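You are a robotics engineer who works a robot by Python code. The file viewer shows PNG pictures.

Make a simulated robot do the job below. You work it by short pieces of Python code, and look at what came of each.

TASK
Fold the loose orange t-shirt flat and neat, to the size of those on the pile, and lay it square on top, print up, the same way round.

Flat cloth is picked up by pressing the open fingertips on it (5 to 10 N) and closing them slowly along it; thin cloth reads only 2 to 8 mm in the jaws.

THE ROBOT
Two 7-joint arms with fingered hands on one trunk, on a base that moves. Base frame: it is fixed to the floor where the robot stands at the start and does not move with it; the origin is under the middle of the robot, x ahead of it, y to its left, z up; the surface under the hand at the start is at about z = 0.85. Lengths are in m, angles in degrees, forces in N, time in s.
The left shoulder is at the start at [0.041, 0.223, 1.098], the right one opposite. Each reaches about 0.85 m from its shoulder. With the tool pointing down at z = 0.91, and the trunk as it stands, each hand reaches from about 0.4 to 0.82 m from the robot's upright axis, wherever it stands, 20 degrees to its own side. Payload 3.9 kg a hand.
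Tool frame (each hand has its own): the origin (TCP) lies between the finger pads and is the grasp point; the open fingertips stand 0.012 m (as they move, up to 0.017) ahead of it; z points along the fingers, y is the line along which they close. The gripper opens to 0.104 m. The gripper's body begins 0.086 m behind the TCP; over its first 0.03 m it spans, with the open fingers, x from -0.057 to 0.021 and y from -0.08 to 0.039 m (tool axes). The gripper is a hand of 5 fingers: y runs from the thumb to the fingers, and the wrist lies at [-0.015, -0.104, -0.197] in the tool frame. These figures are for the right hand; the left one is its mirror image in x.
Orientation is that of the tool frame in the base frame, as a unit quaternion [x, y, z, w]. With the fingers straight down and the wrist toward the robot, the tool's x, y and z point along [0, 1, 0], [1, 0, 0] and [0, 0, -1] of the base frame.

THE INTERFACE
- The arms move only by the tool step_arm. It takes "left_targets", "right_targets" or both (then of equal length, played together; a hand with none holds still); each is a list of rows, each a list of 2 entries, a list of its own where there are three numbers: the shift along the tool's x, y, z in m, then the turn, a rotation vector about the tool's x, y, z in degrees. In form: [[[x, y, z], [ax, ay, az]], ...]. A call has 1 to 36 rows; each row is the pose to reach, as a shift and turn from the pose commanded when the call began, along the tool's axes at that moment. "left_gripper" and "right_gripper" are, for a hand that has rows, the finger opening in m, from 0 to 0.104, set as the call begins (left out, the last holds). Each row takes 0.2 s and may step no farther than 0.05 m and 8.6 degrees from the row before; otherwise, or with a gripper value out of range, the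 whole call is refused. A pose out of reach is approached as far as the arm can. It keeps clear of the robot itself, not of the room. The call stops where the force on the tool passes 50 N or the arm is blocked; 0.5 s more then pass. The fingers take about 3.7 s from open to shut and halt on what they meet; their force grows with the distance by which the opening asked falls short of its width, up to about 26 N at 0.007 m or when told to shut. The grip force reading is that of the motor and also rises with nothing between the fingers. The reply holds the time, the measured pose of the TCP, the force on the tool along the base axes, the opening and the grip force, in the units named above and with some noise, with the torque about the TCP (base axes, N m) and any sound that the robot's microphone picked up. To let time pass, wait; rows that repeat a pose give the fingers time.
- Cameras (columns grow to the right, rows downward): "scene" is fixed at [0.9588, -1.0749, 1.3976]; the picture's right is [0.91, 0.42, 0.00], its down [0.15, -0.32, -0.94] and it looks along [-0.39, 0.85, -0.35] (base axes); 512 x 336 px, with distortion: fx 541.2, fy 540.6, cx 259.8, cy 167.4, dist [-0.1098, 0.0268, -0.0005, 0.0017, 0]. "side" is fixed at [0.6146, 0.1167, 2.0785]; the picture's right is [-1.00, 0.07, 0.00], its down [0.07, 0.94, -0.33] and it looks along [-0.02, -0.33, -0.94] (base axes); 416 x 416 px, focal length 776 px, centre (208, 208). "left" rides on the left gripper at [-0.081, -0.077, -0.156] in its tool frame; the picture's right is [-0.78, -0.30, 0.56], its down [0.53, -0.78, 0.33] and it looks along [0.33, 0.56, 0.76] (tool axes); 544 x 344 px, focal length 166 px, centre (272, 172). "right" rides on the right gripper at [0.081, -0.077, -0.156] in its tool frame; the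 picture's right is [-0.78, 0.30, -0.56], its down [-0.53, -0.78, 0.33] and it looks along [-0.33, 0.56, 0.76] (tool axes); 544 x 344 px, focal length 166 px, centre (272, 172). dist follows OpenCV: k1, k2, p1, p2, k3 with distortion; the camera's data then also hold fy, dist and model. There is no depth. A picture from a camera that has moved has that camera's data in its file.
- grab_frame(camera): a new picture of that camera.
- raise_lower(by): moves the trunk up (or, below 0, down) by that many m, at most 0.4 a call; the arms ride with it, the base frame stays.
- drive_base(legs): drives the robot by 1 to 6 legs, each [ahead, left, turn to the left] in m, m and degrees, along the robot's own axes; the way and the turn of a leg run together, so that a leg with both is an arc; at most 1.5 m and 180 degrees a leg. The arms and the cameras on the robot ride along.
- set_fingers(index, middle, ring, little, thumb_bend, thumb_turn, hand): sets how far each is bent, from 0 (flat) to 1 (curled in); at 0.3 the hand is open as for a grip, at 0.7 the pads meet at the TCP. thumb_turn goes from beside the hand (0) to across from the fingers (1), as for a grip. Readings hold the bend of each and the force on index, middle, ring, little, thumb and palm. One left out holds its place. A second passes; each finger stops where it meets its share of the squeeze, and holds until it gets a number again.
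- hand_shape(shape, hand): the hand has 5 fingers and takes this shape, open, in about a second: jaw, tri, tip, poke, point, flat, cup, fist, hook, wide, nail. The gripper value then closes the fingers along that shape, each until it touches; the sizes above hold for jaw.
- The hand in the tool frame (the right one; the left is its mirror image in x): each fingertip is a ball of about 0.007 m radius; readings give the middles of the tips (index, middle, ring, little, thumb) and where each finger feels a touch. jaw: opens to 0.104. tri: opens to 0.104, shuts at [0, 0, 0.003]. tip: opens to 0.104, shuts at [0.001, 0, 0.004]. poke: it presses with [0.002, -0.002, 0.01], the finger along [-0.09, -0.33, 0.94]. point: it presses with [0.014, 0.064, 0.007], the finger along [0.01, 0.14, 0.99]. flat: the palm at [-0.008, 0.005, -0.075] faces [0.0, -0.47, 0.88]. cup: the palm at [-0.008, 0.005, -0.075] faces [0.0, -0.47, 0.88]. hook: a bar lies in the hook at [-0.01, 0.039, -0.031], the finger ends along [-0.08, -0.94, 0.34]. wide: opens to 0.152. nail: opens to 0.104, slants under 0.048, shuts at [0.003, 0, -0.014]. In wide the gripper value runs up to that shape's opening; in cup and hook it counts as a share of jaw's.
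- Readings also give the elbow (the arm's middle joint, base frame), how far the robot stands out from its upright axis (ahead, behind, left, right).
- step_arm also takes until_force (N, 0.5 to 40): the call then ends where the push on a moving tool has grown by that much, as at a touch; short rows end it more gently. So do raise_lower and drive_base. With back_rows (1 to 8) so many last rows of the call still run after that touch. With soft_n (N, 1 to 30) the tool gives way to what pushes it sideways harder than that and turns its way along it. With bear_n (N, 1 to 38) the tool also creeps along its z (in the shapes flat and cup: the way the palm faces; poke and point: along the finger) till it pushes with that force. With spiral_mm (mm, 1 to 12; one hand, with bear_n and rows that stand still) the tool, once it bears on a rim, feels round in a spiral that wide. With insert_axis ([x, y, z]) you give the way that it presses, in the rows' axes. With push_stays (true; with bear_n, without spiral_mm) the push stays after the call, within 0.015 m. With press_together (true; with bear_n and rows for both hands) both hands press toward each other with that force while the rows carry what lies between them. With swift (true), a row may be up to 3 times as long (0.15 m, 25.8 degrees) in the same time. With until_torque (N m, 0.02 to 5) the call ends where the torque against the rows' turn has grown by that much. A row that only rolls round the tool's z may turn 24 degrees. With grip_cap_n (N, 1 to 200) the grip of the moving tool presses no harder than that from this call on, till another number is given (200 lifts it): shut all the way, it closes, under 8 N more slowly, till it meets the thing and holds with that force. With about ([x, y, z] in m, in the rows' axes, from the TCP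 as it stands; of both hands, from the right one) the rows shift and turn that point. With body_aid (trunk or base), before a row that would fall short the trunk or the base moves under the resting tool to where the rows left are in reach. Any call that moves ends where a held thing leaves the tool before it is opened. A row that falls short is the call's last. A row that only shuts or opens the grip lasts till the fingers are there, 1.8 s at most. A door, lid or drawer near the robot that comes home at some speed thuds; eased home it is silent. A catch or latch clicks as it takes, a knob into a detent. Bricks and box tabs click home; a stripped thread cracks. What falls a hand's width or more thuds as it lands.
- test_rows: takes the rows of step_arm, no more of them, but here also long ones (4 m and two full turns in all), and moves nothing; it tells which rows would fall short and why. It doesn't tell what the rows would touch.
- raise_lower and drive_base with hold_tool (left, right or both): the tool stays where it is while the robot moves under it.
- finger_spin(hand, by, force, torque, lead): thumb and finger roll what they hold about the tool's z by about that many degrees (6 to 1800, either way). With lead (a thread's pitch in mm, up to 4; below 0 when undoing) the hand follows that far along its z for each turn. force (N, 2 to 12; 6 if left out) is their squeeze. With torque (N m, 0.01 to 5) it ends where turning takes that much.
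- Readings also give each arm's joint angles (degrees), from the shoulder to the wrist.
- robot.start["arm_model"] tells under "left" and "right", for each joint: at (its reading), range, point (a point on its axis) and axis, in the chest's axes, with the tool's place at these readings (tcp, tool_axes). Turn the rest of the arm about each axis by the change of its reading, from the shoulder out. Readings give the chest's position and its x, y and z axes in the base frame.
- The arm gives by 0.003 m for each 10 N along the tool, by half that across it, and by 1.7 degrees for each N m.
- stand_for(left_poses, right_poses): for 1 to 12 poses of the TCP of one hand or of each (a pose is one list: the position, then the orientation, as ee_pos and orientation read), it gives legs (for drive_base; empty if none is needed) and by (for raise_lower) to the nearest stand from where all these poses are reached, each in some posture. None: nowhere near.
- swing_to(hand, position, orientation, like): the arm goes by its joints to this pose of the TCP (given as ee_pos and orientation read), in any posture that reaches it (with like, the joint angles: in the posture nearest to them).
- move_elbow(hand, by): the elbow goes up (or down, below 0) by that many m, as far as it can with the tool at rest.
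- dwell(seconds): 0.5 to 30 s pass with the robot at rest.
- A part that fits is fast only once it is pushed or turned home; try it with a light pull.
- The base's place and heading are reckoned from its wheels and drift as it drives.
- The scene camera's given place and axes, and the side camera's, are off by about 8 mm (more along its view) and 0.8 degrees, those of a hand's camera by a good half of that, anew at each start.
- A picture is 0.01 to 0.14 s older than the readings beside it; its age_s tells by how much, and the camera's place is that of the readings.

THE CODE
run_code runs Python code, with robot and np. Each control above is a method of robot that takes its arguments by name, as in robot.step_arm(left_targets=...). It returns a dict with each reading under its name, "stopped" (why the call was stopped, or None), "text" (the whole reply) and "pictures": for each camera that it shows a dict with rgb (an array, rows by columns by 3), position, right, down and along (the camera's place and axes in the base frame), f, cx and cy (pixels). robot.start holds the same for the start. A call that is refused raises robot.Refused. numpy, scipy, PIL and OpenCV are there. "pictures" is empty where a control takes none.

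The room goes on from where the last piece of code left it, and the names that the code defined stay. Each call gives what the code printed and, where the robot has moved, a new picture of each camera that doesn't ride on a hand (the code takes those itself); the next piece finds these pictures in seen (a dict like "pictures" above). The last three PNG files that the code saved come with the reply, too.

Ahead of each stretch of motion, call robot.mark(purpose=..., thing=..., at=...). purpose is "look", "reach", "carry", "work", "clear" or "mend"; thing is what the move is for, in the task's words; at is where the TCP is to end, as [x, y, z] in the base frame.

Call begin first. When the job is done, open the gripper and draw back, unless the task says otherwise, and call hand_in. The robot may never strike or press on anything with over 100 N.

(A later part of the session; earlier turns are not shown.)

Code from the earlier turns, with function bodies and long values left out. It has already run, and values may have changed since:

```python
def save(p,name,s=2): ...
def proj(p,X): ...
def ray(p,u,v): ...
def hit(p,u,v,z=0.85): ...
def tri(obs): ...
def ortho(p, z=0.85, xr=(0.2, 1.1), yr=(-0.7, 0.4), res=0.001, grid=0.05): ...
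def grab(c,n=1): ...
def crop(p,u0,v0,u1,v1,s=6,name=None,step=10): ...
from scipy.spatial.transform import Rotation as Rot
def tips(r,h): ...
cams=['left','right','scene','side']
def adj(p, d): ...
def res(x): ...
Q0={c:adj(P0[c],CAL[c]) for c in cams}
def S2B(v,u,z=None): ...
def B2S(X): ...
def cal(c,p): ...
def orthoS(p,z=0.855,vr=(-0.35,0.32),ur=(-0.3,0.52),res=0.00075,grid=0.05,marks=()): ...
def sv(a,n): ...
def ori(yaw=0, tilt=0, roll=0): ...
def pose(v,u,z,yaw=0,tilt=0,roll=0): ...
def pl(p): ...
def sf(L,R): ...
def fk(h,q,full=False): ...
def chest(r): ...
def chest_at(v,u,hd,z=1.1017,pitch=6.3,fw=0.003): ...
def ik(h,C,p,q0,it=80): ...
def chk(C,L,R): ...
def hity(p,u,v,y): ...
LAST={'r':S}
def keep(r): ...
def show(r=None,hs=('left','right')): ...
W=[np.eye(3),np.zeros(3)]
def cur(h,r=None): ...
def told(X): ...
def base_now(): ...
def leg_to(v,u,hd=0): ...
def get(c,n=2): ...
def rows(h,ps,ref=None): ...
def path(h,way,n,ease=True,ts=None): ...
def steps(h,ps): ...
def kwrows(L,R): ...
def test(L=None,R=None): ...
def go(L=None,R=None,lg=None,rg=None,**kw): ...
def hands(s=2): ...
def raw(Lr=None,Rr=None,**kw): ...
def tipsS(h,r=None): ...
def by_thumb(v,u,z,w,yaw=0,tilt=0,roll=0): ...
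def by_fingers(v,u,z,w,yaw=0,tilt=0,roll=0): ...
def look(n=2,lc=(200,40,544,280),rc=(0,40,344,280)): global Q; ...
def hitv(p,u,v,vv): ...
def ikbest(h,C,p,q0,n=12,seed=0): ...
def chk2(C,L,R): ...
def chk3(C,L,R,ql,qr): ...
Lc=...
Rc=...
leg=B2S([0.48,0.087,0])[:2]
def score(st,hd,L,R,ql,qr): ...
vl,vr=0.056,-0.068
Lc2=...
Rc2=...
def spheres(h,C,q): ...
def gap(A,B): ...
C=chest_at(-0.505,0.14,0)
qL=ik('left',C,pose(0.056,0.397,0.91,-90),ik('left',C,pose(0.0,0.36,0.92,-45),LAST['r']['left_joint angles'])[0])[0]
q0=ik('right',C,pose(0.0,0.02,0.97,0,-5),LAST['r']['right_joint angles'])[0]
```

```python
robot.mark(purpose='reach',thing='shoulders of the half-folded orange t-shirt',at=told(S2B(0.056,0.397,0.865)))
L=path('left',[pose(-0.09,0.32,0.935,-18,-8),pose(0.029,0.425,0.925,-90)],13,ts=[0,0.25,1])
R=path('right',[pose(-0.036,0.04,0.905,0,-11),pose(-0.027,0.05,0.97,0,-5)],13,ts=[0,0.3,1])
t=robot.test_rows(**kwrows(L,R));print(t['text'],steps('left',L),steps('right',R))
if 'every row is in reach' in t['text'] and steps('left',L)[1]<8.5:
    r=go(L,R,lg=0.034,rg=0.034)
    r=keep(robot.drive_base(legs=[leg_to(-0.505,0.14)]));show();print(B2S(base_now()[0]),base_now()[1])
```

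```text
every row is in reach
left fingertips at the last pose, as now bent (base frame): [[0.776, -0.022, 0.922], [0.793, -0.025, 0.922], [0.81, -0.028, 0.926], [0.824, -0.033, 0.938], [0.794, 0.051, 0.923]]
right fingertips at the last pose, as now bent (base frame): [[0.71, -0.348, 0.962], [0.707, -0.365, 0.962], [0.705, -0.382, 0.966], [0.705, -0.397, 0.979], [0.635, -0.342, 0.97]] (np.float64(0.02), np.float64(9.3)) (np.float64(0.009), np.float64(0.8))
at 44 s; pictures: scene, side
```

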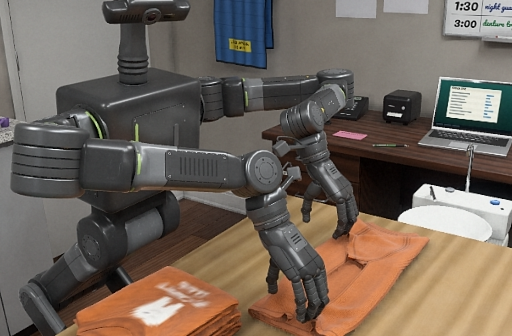

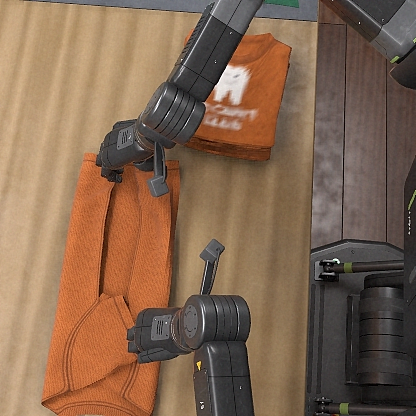

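```python
X,e=tri([(Q0['scene'],470,147),(Q0['left'],249,187)]);print('tap top',np.round(B2S(X),3),e)
if X[2]<0.98 or B2S(X)[1]>0.7:
    L=path('left',[pose(-0.09,0.32,0.935,-18,-8),pose(0.029,0.425,0.925,-90)],15,ts=[0,0.25,1])
    R=path('right',[pose(-0.036,0.04,0.905,0,-11),pose(-0.027,0.05,0.97,0,-5)],15,ts=[0,0.3,1])
    print(steps('left',L))
    r=go(L,R,lg=0.034,rg=0.034)
    r=keep(robot.drive_base(legs=[leg_to(-0.505,0.14)]));show();print(B2S(base_now()[0]),base_now()[1])
```

```text
tap top [0.014 0.772 0.904] [array([-23.4,  17.8]), array([-15.3, -12.7])]
(np.float64(0.018), np.float64(8.0))
t 47.8 stopped None
left vuz [0.0285 0.4253 0.9259] y [ 0.   -1.   -0.01] z [-0.    0.01 -1.  ] F [-0.1, 0.0, -0.2] open 0.0324 grip 0.1 ff [0.1, 0.0, 0.0, 0.2, 0.0, 0.0] q [92.8, 45.2, -78.2, 65.8, 118.2, -84.3, -69.2]
right vuz [-0.0264  0.0499  0.9699] y [ 1.   -0.   -0.09] z [-0.09 -0.   -1.  ] F [0.0, -0.2, 0.0] open 0.0328 grip 0.0 ff [0.1, 0.0, 0.0, 0.0, 0.1, 0.0] q [122.9, 37.3, -108.7, 109.9, -101.9, 71.0, -104.6]
left joints allow a turn about the tool's z of: [50.0, -250.0]
right joints allow a turn about the tool's z of: [150.0, -40.0]
t 49.4 stopped None
left vuz [0.0564 0.3932 0.9261] y [ 0.   -1.   -0.01] z [-0.    0.01 -1.  ] F [0.2, -0.1, -0.1] open 0.0324 grip 0.2 ff [0.0, 0.0, 0.1, 0.1, 0.0, 0.0] q [92.8, 45.3, -78.2, 65.9, 118.2, -84.3, -69.2]
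right vuz [8.000e-04 1.720e-02 9.698e-01] y [ 1.   -0.   -0.09] z [-0.09 -0.   -1.  ] F [0.2, 0.3, 0.2] open 0.0328 grip 0.0 ff [0.0, 0.0, 0.0, 0.1, 0.0, 0.0] q [122.9, 37.4, -108.7, 110.0, -102.0, 71.0, -104.6]
[-0.50572309  0.14114809] -9.5
at 49 s; pictures: scene, side
```

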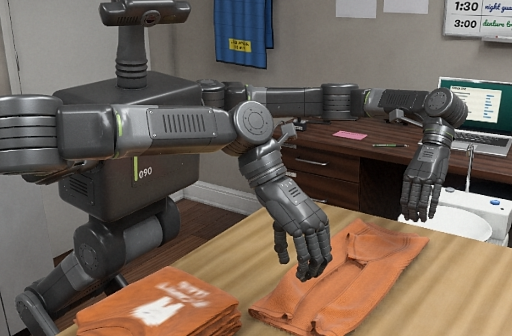

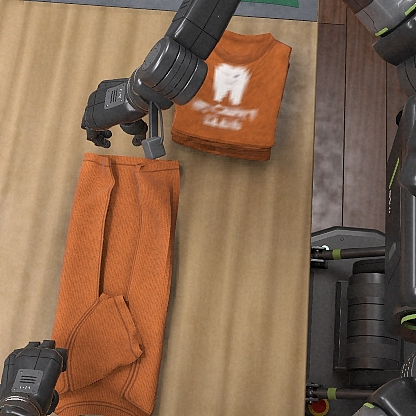

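```python
Q={c:get(c,4) for c in cams}
sv(orthoS(Q['side'],z=0.862,vr=(-0.13,0.13),ur=(-0.05,0.48),res=0.00045,grid=0.02),'a.png')
sv(np.vstack([orthoS(Q['left'],z=0.86,vr=(-0.13,0.13),ur=(-0.05,0.5),res=0.0005,grid=0.02),orthoS(Q['right'],z=0.86,vr=(-0.13,0.13),ur=(-0.05,0.5),res=0.0005,grid=0.02)]),'b.png')
crop(Q['scene'],230,190,450,336,5,'c.png')
```

```text
at 49 s; pictures: a.png, b.png, c.png
```

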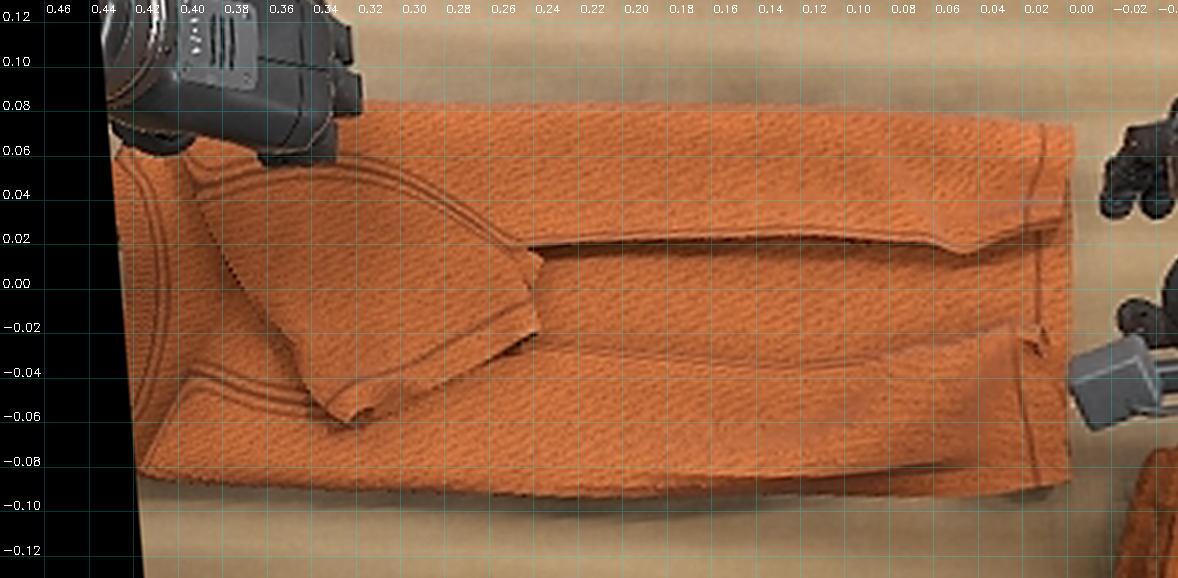

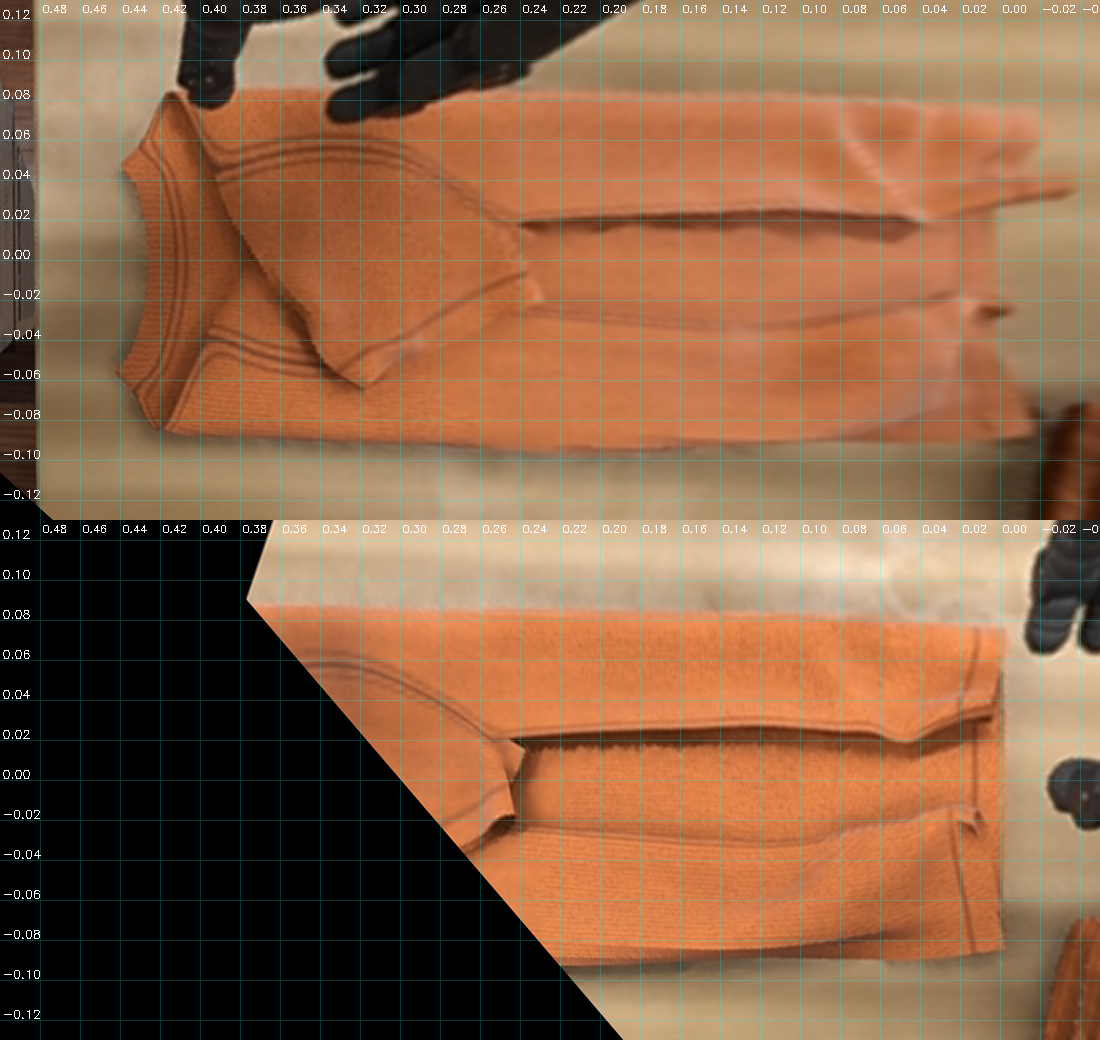

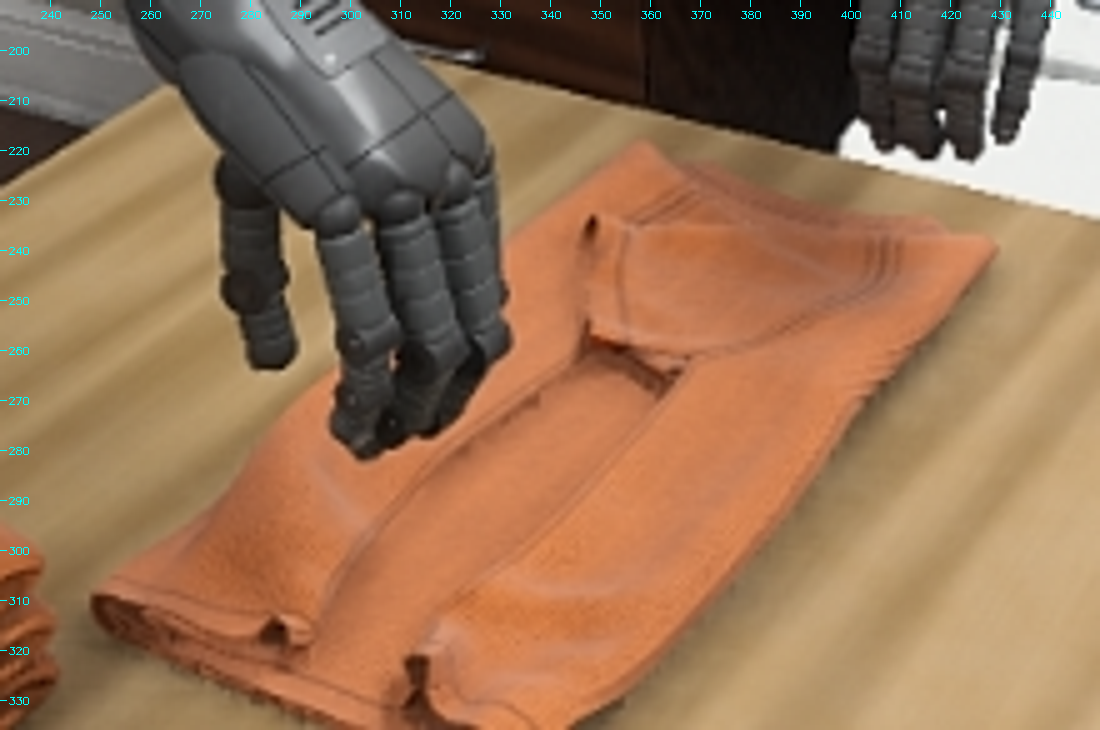

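```python
def tpose(p): return told(p[0]),[float(a) for a in Rot.from_matrix(W[0].T@p[1]).as_quat()]
pp,oo=tpose(pose(-0.068,0.23,0.96,90))
robot.mark(purpose='reach',thing='near shoulder of the half-folded orange t-shirt',at=told(S2B(-0.07,0.39,0.865)))
r=keep(robot.swing_to(hand='right',position=pp,orientation=oo,like=[94,17,-75,92,99,-68,-15]));show();print(r['text'][-500:])
```

```text
t 54.3 stopped None
left vuz [0.0568 0.3936 0.9259] y [ 0. -1. -0.] z [-0.  0. -1.] F [0.0, 0.0, 0.0] open 0.0324 grip 0.1 ff [0.0, 0.0, 0.0, 0.0, 0.0, 0.0] q [92.7, 45.2, -78.0, 65.9, 118.1, -84.3, -69.1]
right vuz [-0.0679  0.2303  0.9594] y [-0.  1.  0.] z [ 0.  0. -1.] F [0.1, 0.1, 0.1] open 0.0328 grip 0.0 ff [0.1, 0.0, 0.0, 0.0, 0.0, 0.0] q [93.7, 16.1, -76.2, 92.9, 97.2, -67.1, -15.0]
ips: [[0.0056, 0.0243, 0.004], [-0.011, 0.024, 0.0036], [-0.0279, 0.0236, 0.0003], [-0.0421, 0.0267, -0.0121], [0.0006, -0.0259, 0.0028]]
right_joint angles: [93.7, 16.1, -76.2, 92.9, 97.2, -67.1, -15.0]
right_elbow: [0.521, -0.532, 1.09]
trunk travel left (down, up): [-0.218, 0.173]
robot x, y, heading: [0.2146, -0.1796, -9.5]
stands out: [0.62, 0.41, 0.51, 0.36]
chest position: [0.2182, -0.18, 1.1025]
chest axes: [[0.9801, -0.1649, -0.1101], [0.1658, 0.9862, -0.0013], [0.1088, -0.017, 0.9939]]
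at 54 s; pictures: scene, side
```

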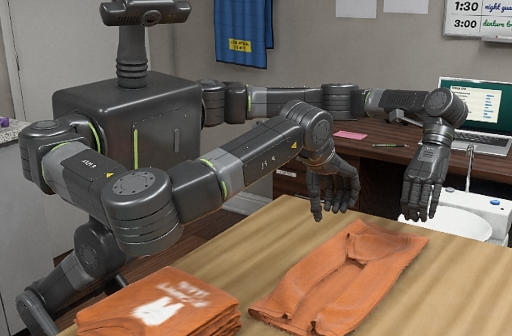

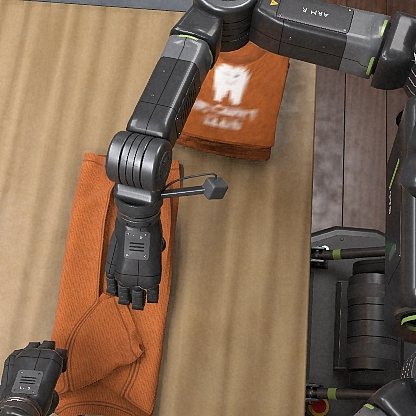

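```python
L=path('left',[pose(0.06,0.389,0.885,-90)],7)
R=path('right',[pose(-0.068,0.365,0.925,90),pose(-0.068,0.391,0.885,90)],7)
t=robot.test_rows(**kwrows(L,R));print(t['text'],steps('left',L),steps('right',R))
if 'every row is in reach' in t['text']:
    r=go(L,R)
    zs=(0.881,0.878,0.877,0.877,0.877,0.877,0.877)
    r=go([pose(0.06,0.389,z,-90) for z in zs],[pose(-0.068,0.391,z,90) for z in zs],bear_n=7)
    print(np.round(tipsS('left'),3));print(np.round(tipsS('right'),3))
    look(2,lc=(180,100,440,300),rc=(120,100,380,300))
```

```text
every row is in reach
left fingertips at the last pose, as now bent (base frame): [[0.803, -0.051, 0.881], [0.82, -0.053, 0.881], [0.837, -0.056, 0.885], [0.85, -0.06, 0.897], [0.818, -0.004, 0.882]]
right fingertips at the last pose, as now bent (base frame): [[0.685, 0.02, 0.882], [0.702, 0.017, 0.882], [0.719, 0.014, 0.886], [0.733, 0.015, 0.898], [0.683, -0.029, 0.883]] (np.float64(0.007), np.float64(0.0)) (np.float64(0.033), np.float64(0.0))
t 56.9 stopped None
left vuz [0.0595 0.3883 0.8849] y [ 0.   -1.   -0.01] z [-0.    0.01 -1.  ] F [0.0, 0.0, 0.0] open 0.0324 grip 0.1 ff [0.1, 0.1, 0.0, 0.0, 0.0, 0.1] q [88.5, 44.4, -78.2, 65.6, 116.8, -80.7, -71.1]
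right vuz [-0.068   0.3913  0.8854] y [ 0.01  1.   -0.  ] z [-0. -0. -1.] F [-0.1, 0.0, 0.0] open 0.0328 grip 0.1 ff [0.0, 0.0, 0.1, 0.0, 0.1, 0.1] q [93.4, -10.7, -88.8, 65.7, 96.7, -54.7, -16.7]
left joints allow a turn about the tool's z of: [60.0, -90.0]
right joints allow a turn about the tool's z of: [80.0, -30.0]
t 58.8 stopped None
left vuz [0.0608 0.388  0.8645] y [ 0.   -1.    0.01] z [ 0.   -0.01 -1.  ] F [0.9, 0.0, 7.4] open 0.0316 grip 0.1 ff [0.0, 0.0, 0.2, 0.0, 0.1, 0.0] q [85.7, 44.2, -77.5, 64.6, 116.7, -78.9, -73.4]
right vuz [-0.0679  0.3909  0.8641] y [-0.    1.    0.01] z [-0.01  0.01 -1.  ] F [-0.6, -0.3, 6.5] open 0.0336 grip 0.0 ff [0.1, 0.0, 0.1, 0.0, 0.0, 0.0] q [90.6, -10.8, -89.3, 64.6, 95.9, -53.5, -18.9]
left joints allow a turn about the tool's z of: [60.0, -100.0]
right joints allow a turn about the tool's z of: [80.0, -30.0]
[[0.054 0.365 0.861]
 [0.071 0.366 0.861]
 [0.088 0.364 0.865]
 [0.103 0.362 0.877]
 [0.061 0.413 0.861]]
[[-0.074  0.415  0.86 ]
 [-0.057  0.415  0.861]
 [-0.04   0.415  0.864]
 [-0.026  0.418  0.876]
 [-0.068  0.365  0.861]]
at 59 s; pictures: scene, side, a.png, b.png, c.png
```

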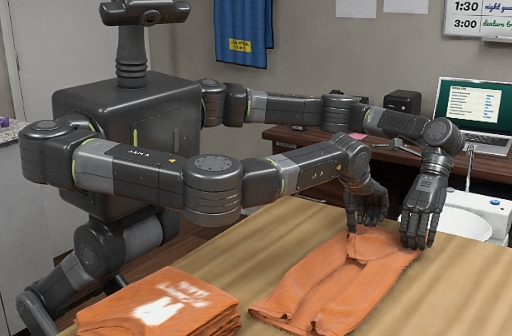

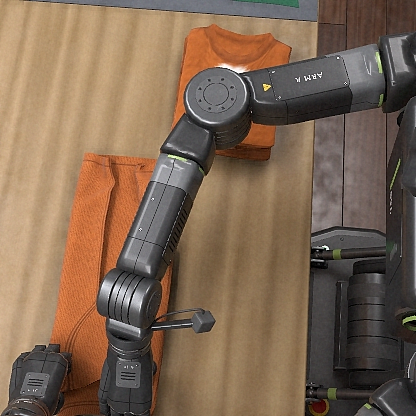

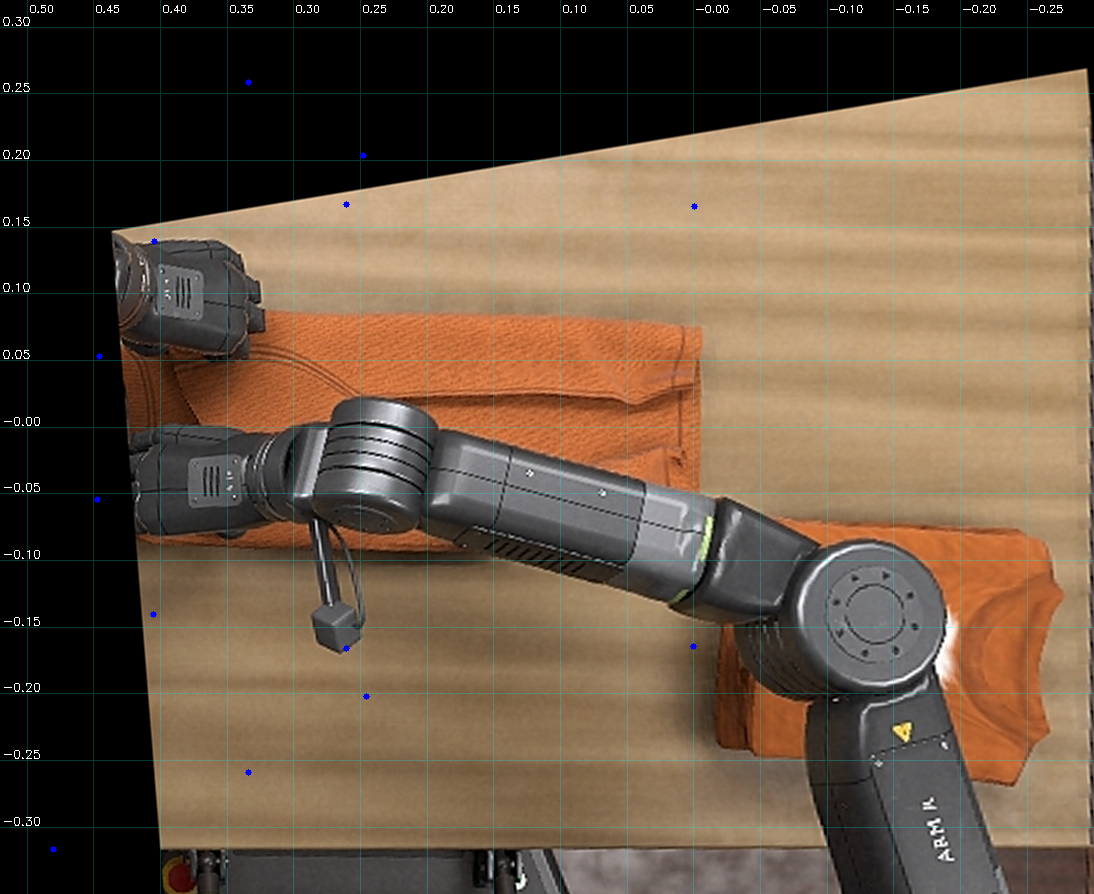

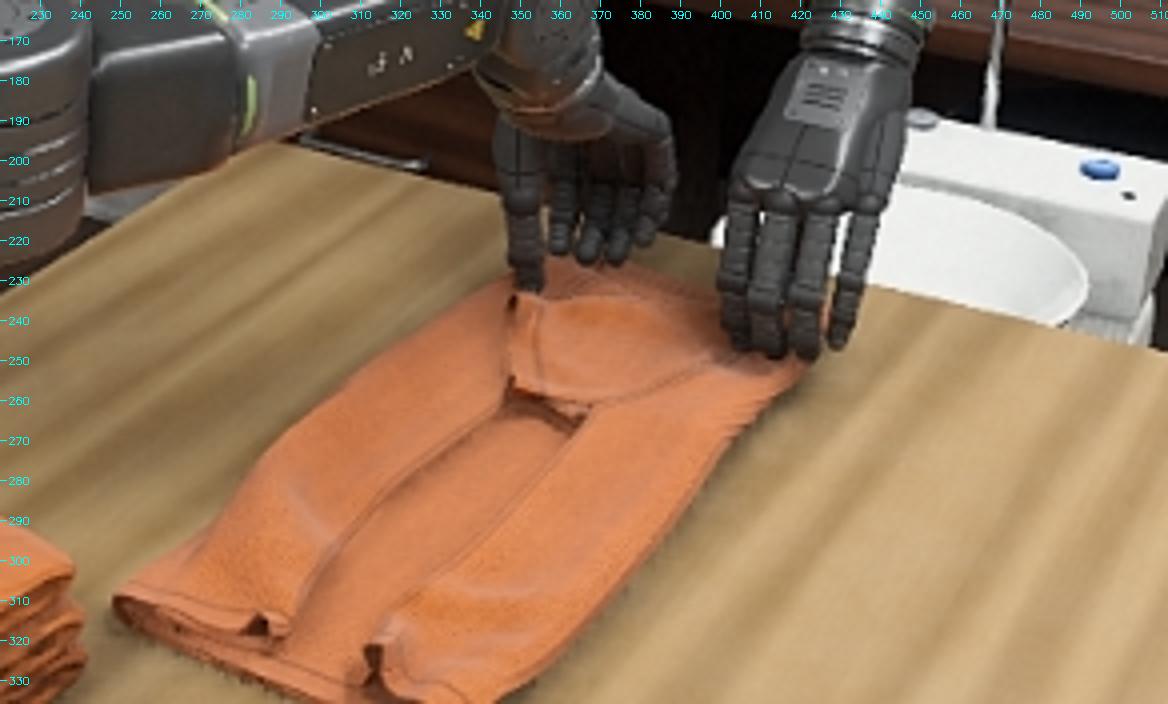

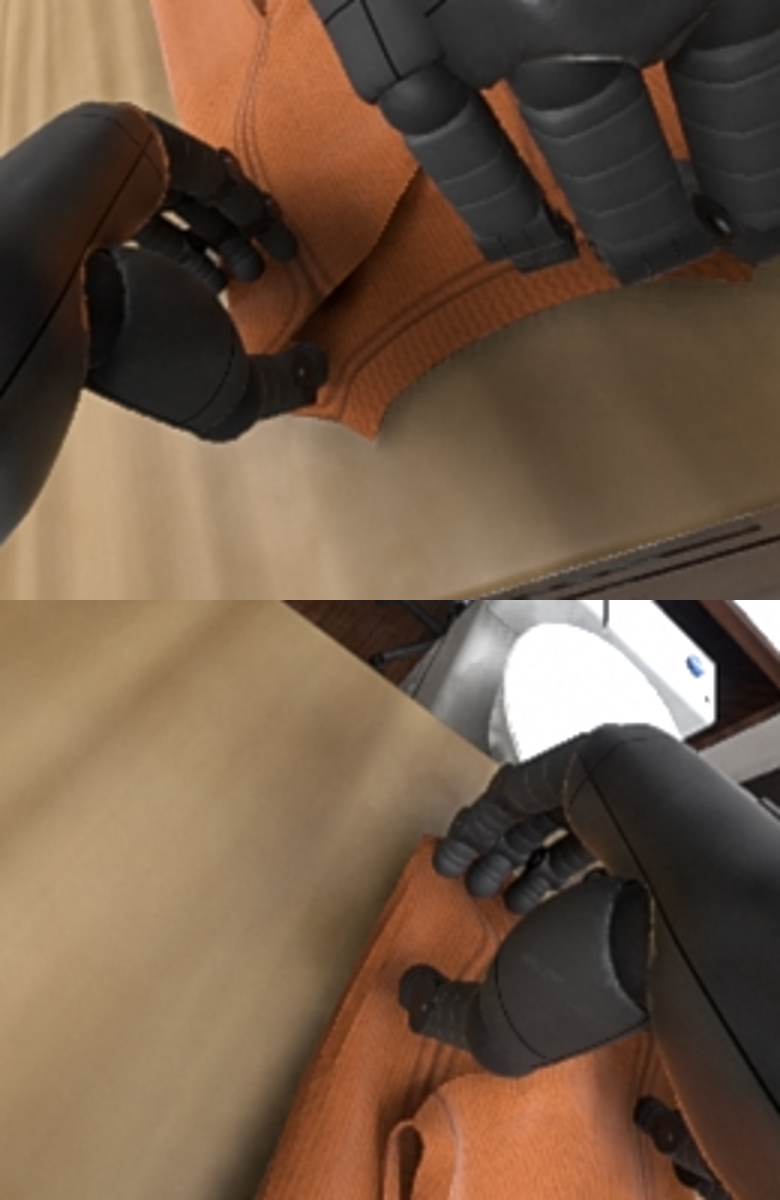

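```python
robot.mark(purpose='work',thing='pinch up the shoulders of the orange t-shirt',at=told(S2B(0.06,0.368,0.864)))
Lr=[[[0,min(0.021,0.0036*(i+1)),0],[0,0,0]] for i in range(8)]
Rr=[[[0,-min(0.018,0.003*(i+1)),0],[0,0,0]] for i in range(8)]
r=raw(Lr,Rr,left_gripper=0.0,right_gripper=0.0,bear_n=7)
print(np.round(tipsS('left'),3));print(np.round(tipsS('right'),3))
look(2,lc=(180,100,440,300),rc=(120,100,380,300))
arc=[(0.362,0.89,2),(0.335,0.94,5),(0.28,0.988,9),(0.212,1.01,12)]
L=path('left',[pose(0.0605,u-0.002,z,-90,-t_) for u,z,t_ in arc],9);R=path('right',[pose(-0.068,u+0.003,z,90,t_) for u,z,t_ in arc],9)
t=robot.test_rows(**kwrows(L,R));print(t['text'],steps('left',L),steps('right',R))
```

```text
t 61.0 stopped None
left vuz [0.0605 0.3677 0.8646] y [ 0.   -1.    0.01] z [ 0.   -0.01 -1.  ] F [-0.6, 1.3, 6.7] open 0.0 grip 25.6 ff [0.0, 0.0, 0.0, 0.0, 0.0, 0.1] q [85.7, 42.7, -77.5, 66.3, 115.5, -77.7, -70.6]
right vuz [-0.0687  0.3741  0.8646] y [-0.    1.    0.01] z [-0.    0.01 -1.  ] F [-0.6, 1.4, 7.0] open 0.0 grip 26.1 ff [0.0, 0.0, 0.1, 0.0, 0.0, 0.0] q [90.7, -7.4, -89.3, 69.2, 94.9, -53.2, -17.5]
[[0.055 0.363 0.86 ]
 [0.071 0.364 0.862]
 [0.088 0.368 0.865]
 [0.104 0.366 0.878]
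 [0.06  0.377 0.86 ]]
[[-0.075  0.38   0.86 ]
 [-0.057  0.378  0.859]
 [-0.042  0.374  0.864]
 [-0.026  0.375  0.876]
 [-0.067  0.364  0.862]]
every row is in reach
left fingertips at the last pose, as now bent (base frame): [[0.778, -0.206, 1.001], [0.794, -0.208, 1.001], [0.812, -0.208, 1.006], [0.826, -0.215, 1.017], [0.786, -0.194, 1.004]]
right fingertips at the last pose, as now bent (base frame): [[0.654, -0.171, 1.003], [0.671, -0.176, 1.003], [0.686, -0.184, 1.007], [0.701, -0.188, 1.019], [0.658, -0.188, 1.002]] (np.float64(0.033), np.float64(1.7)) (np.float64(0.033), np.float64(1.7))
at 62 s; pictures: scene, side, a.png, b.png, c.png
```

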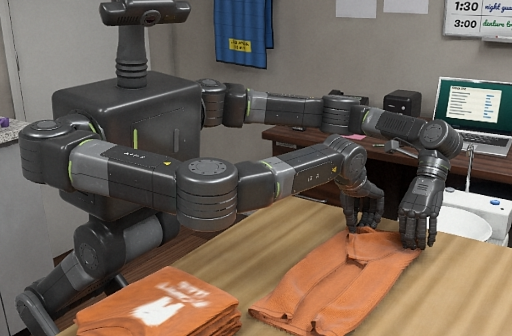

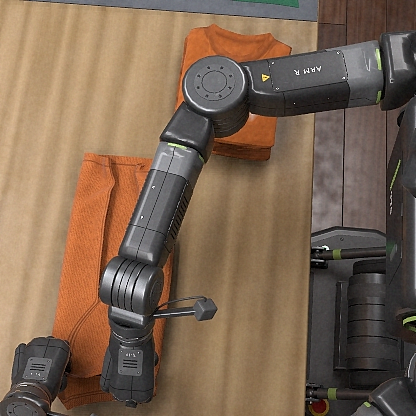

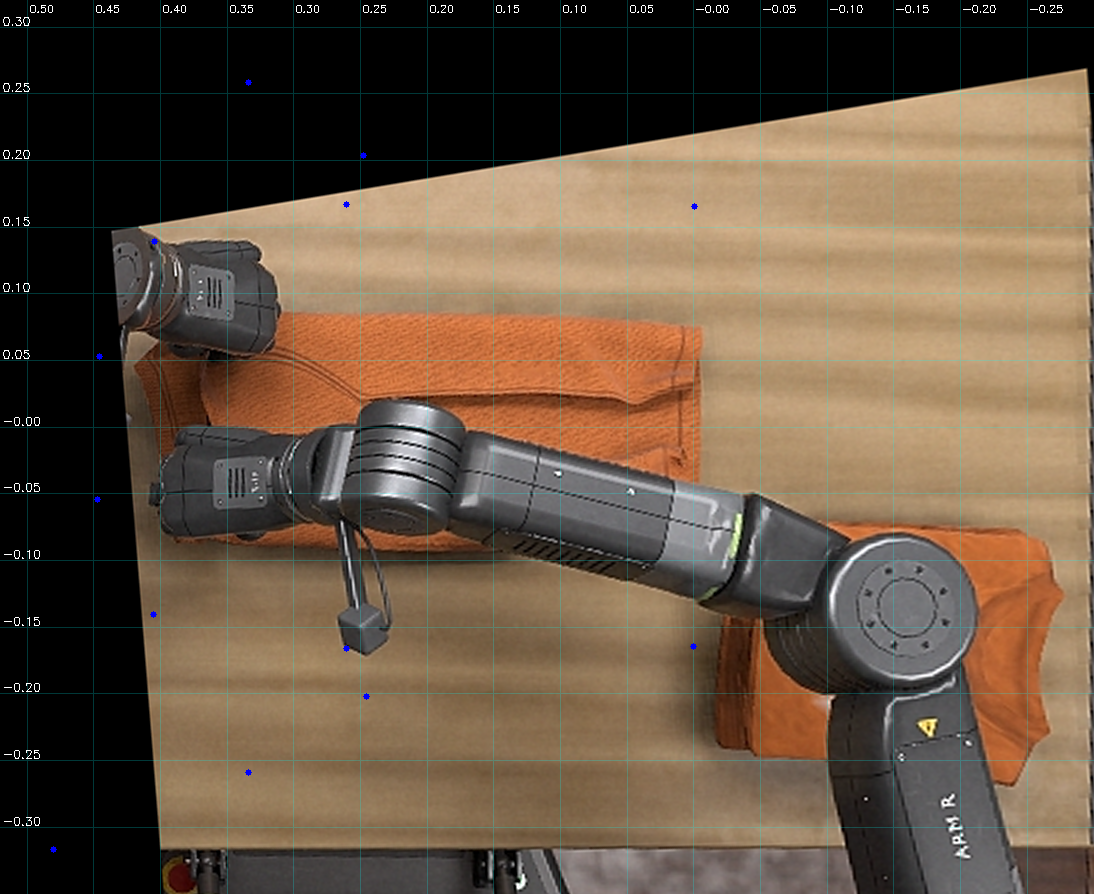

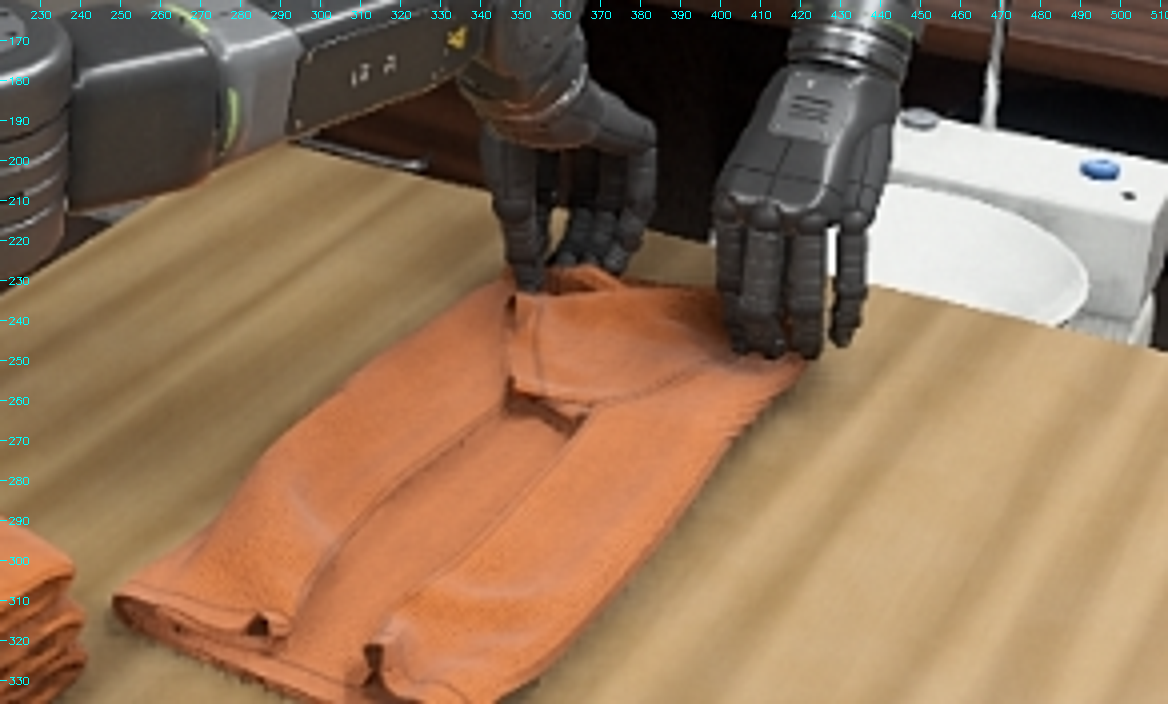

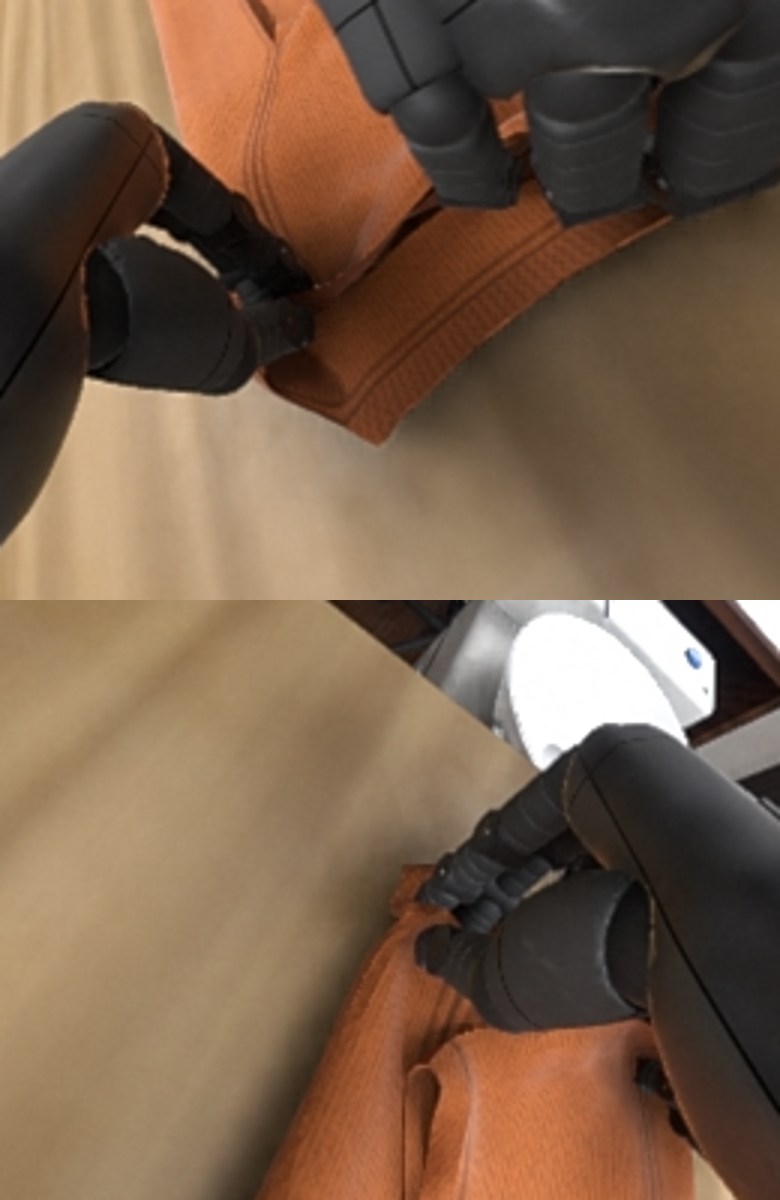

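```python
robot.mark(purpose='work',thing='fold the orange t-shirt in half, collar to hem',at=told(S2B(0.06,0.06,0.895)))
r=go(L,R)
look(2,lc=(150,20,494,300),rc=(60,40,404,320))
```

```text
t 64.7 stopped None
left vuz [0.0606 0.2088 1.0063] y [ 0.   -0.98 -0.21] z [ 0.    0.21 -0.98] F [-0.1, -0.1, -0.2] open 0.0 grip 26.0 ff [0.0, 0.0, 0.0, 0.0, 0.1, 0.1] q [104.2, 20.3, -80.1, 62.9, 108.8, -87.0, -44.7]
right vuz [-0.0674  0.2136  1.0072] y [0.   0.98 0.2 ] z [ 0.01  0.2  -0.98] F [0.7, -0.2, -0.6] open 0.0 grip 25.8 ff [0.1, 0.0, 0.0, 0.0, 0.0, 0.0] q [95.2, 24.3, -73.9, 97.9, 105.1, -58.9, -18.5]
left joints allow a turn about the tool's z of: [40.0, -90.0]
right joints allow a turn about the tool's z of: [200.0, -90.0]
at 67 s; pictures: scene, side, a.png, b.png, c.png
```

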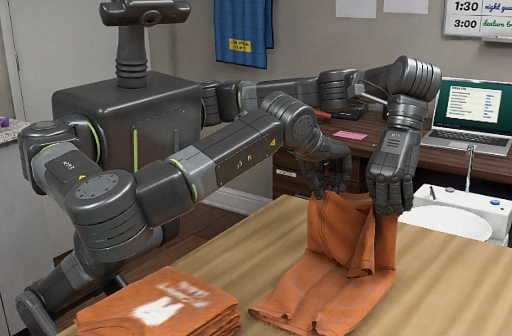

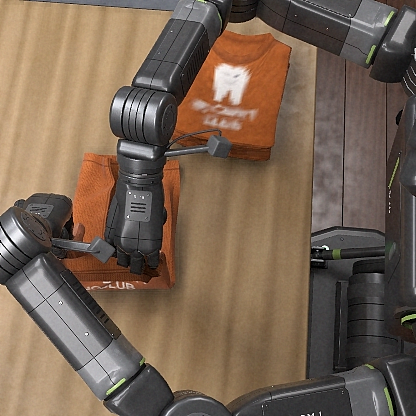

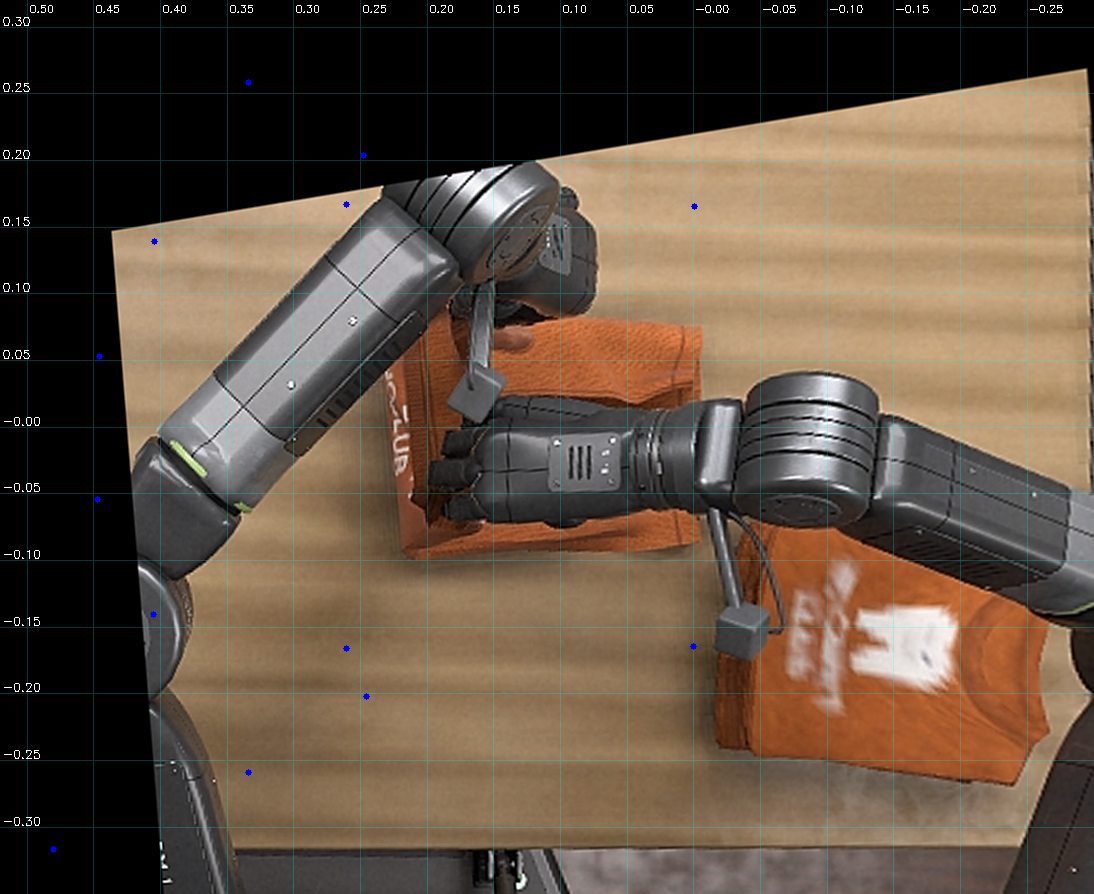

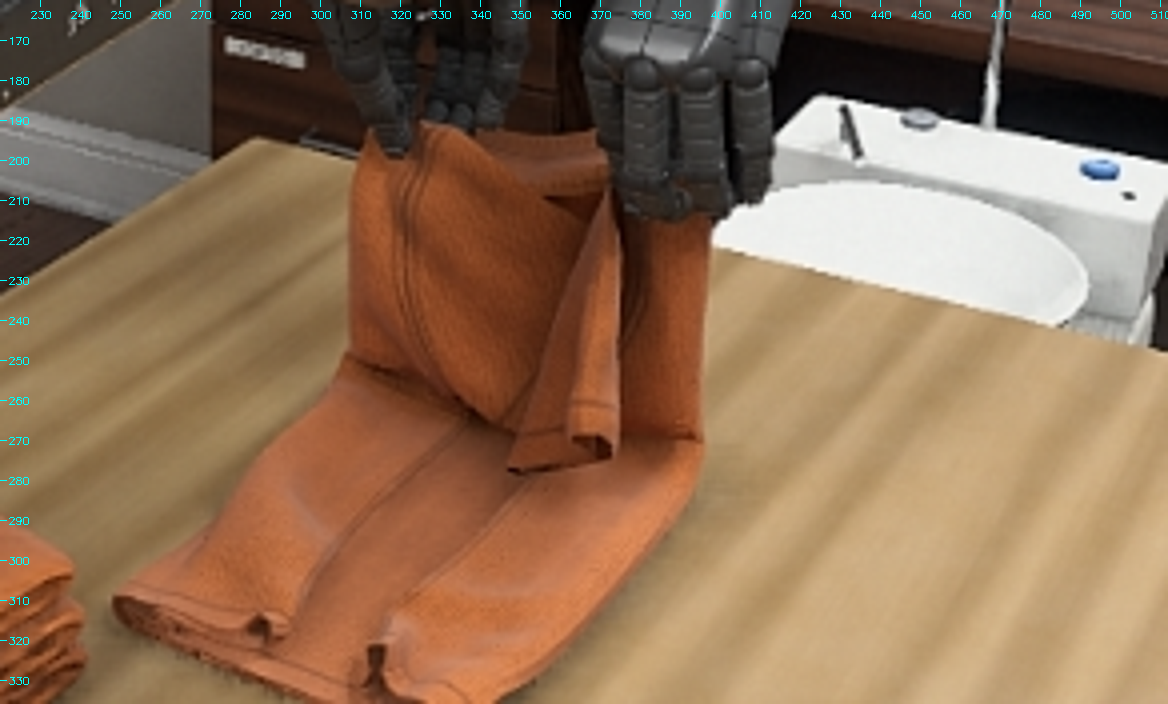

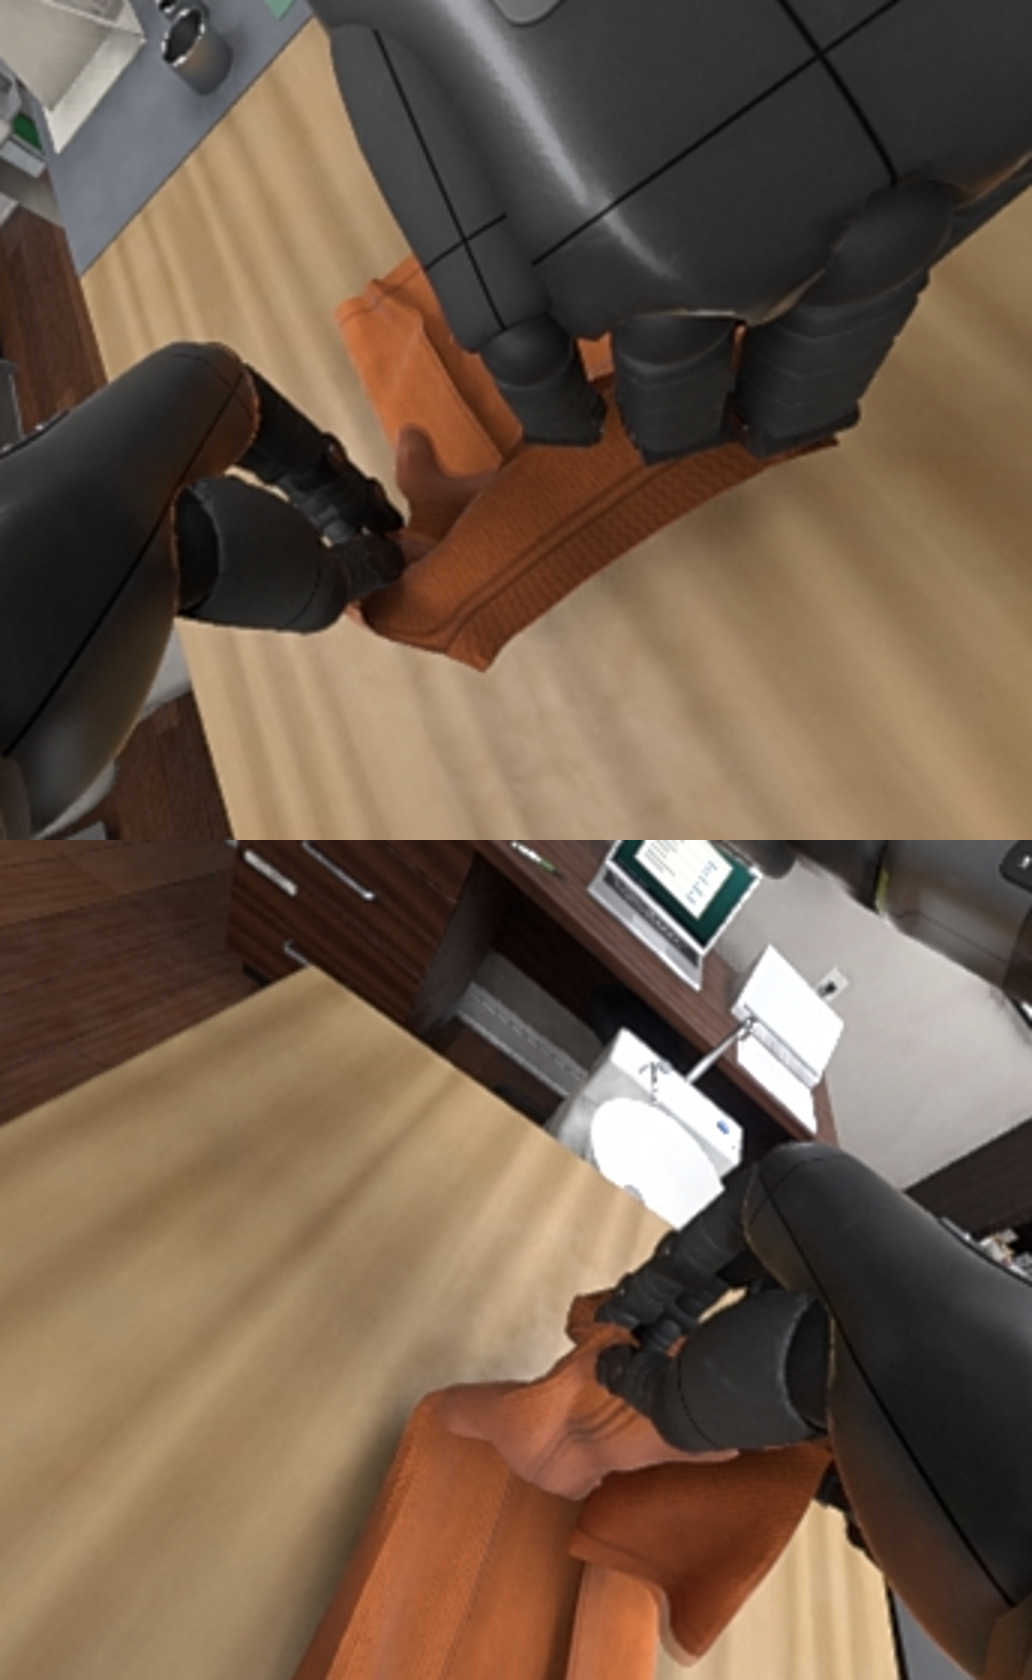

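```python
Q={c:get(c,4) for c in cams}
crop(Q['scene'],290,170,420,300,8,'a.png')
crop(Q['right'],190,170,370,344,6,'b.png')
sv(np.hstack([crop(Q['side'],50,200,150,300,6),crop(Q['left'],250,120,350,220,6)]),'c.png')
for n,a,b in[('cuff low',(347,277),(250,278.3)),('tip',(373,274),(293.3,311.7))]:
    X,e=tri([(Q['scene'],*a),(Q['right'],*b)]);print(n,np.round(B2S(X),3),e)
```

```text
cuff low [0.008 0.177 0.866] [array([-0.2,  0.2]), array([ 0.3, -0.2])]
tip [0.069 0.148 0.906] [array([-0.3,  0.3]), array([ 0.4, -0.3])]
at 74 s; pictures: a.png, b.png, c.png
```

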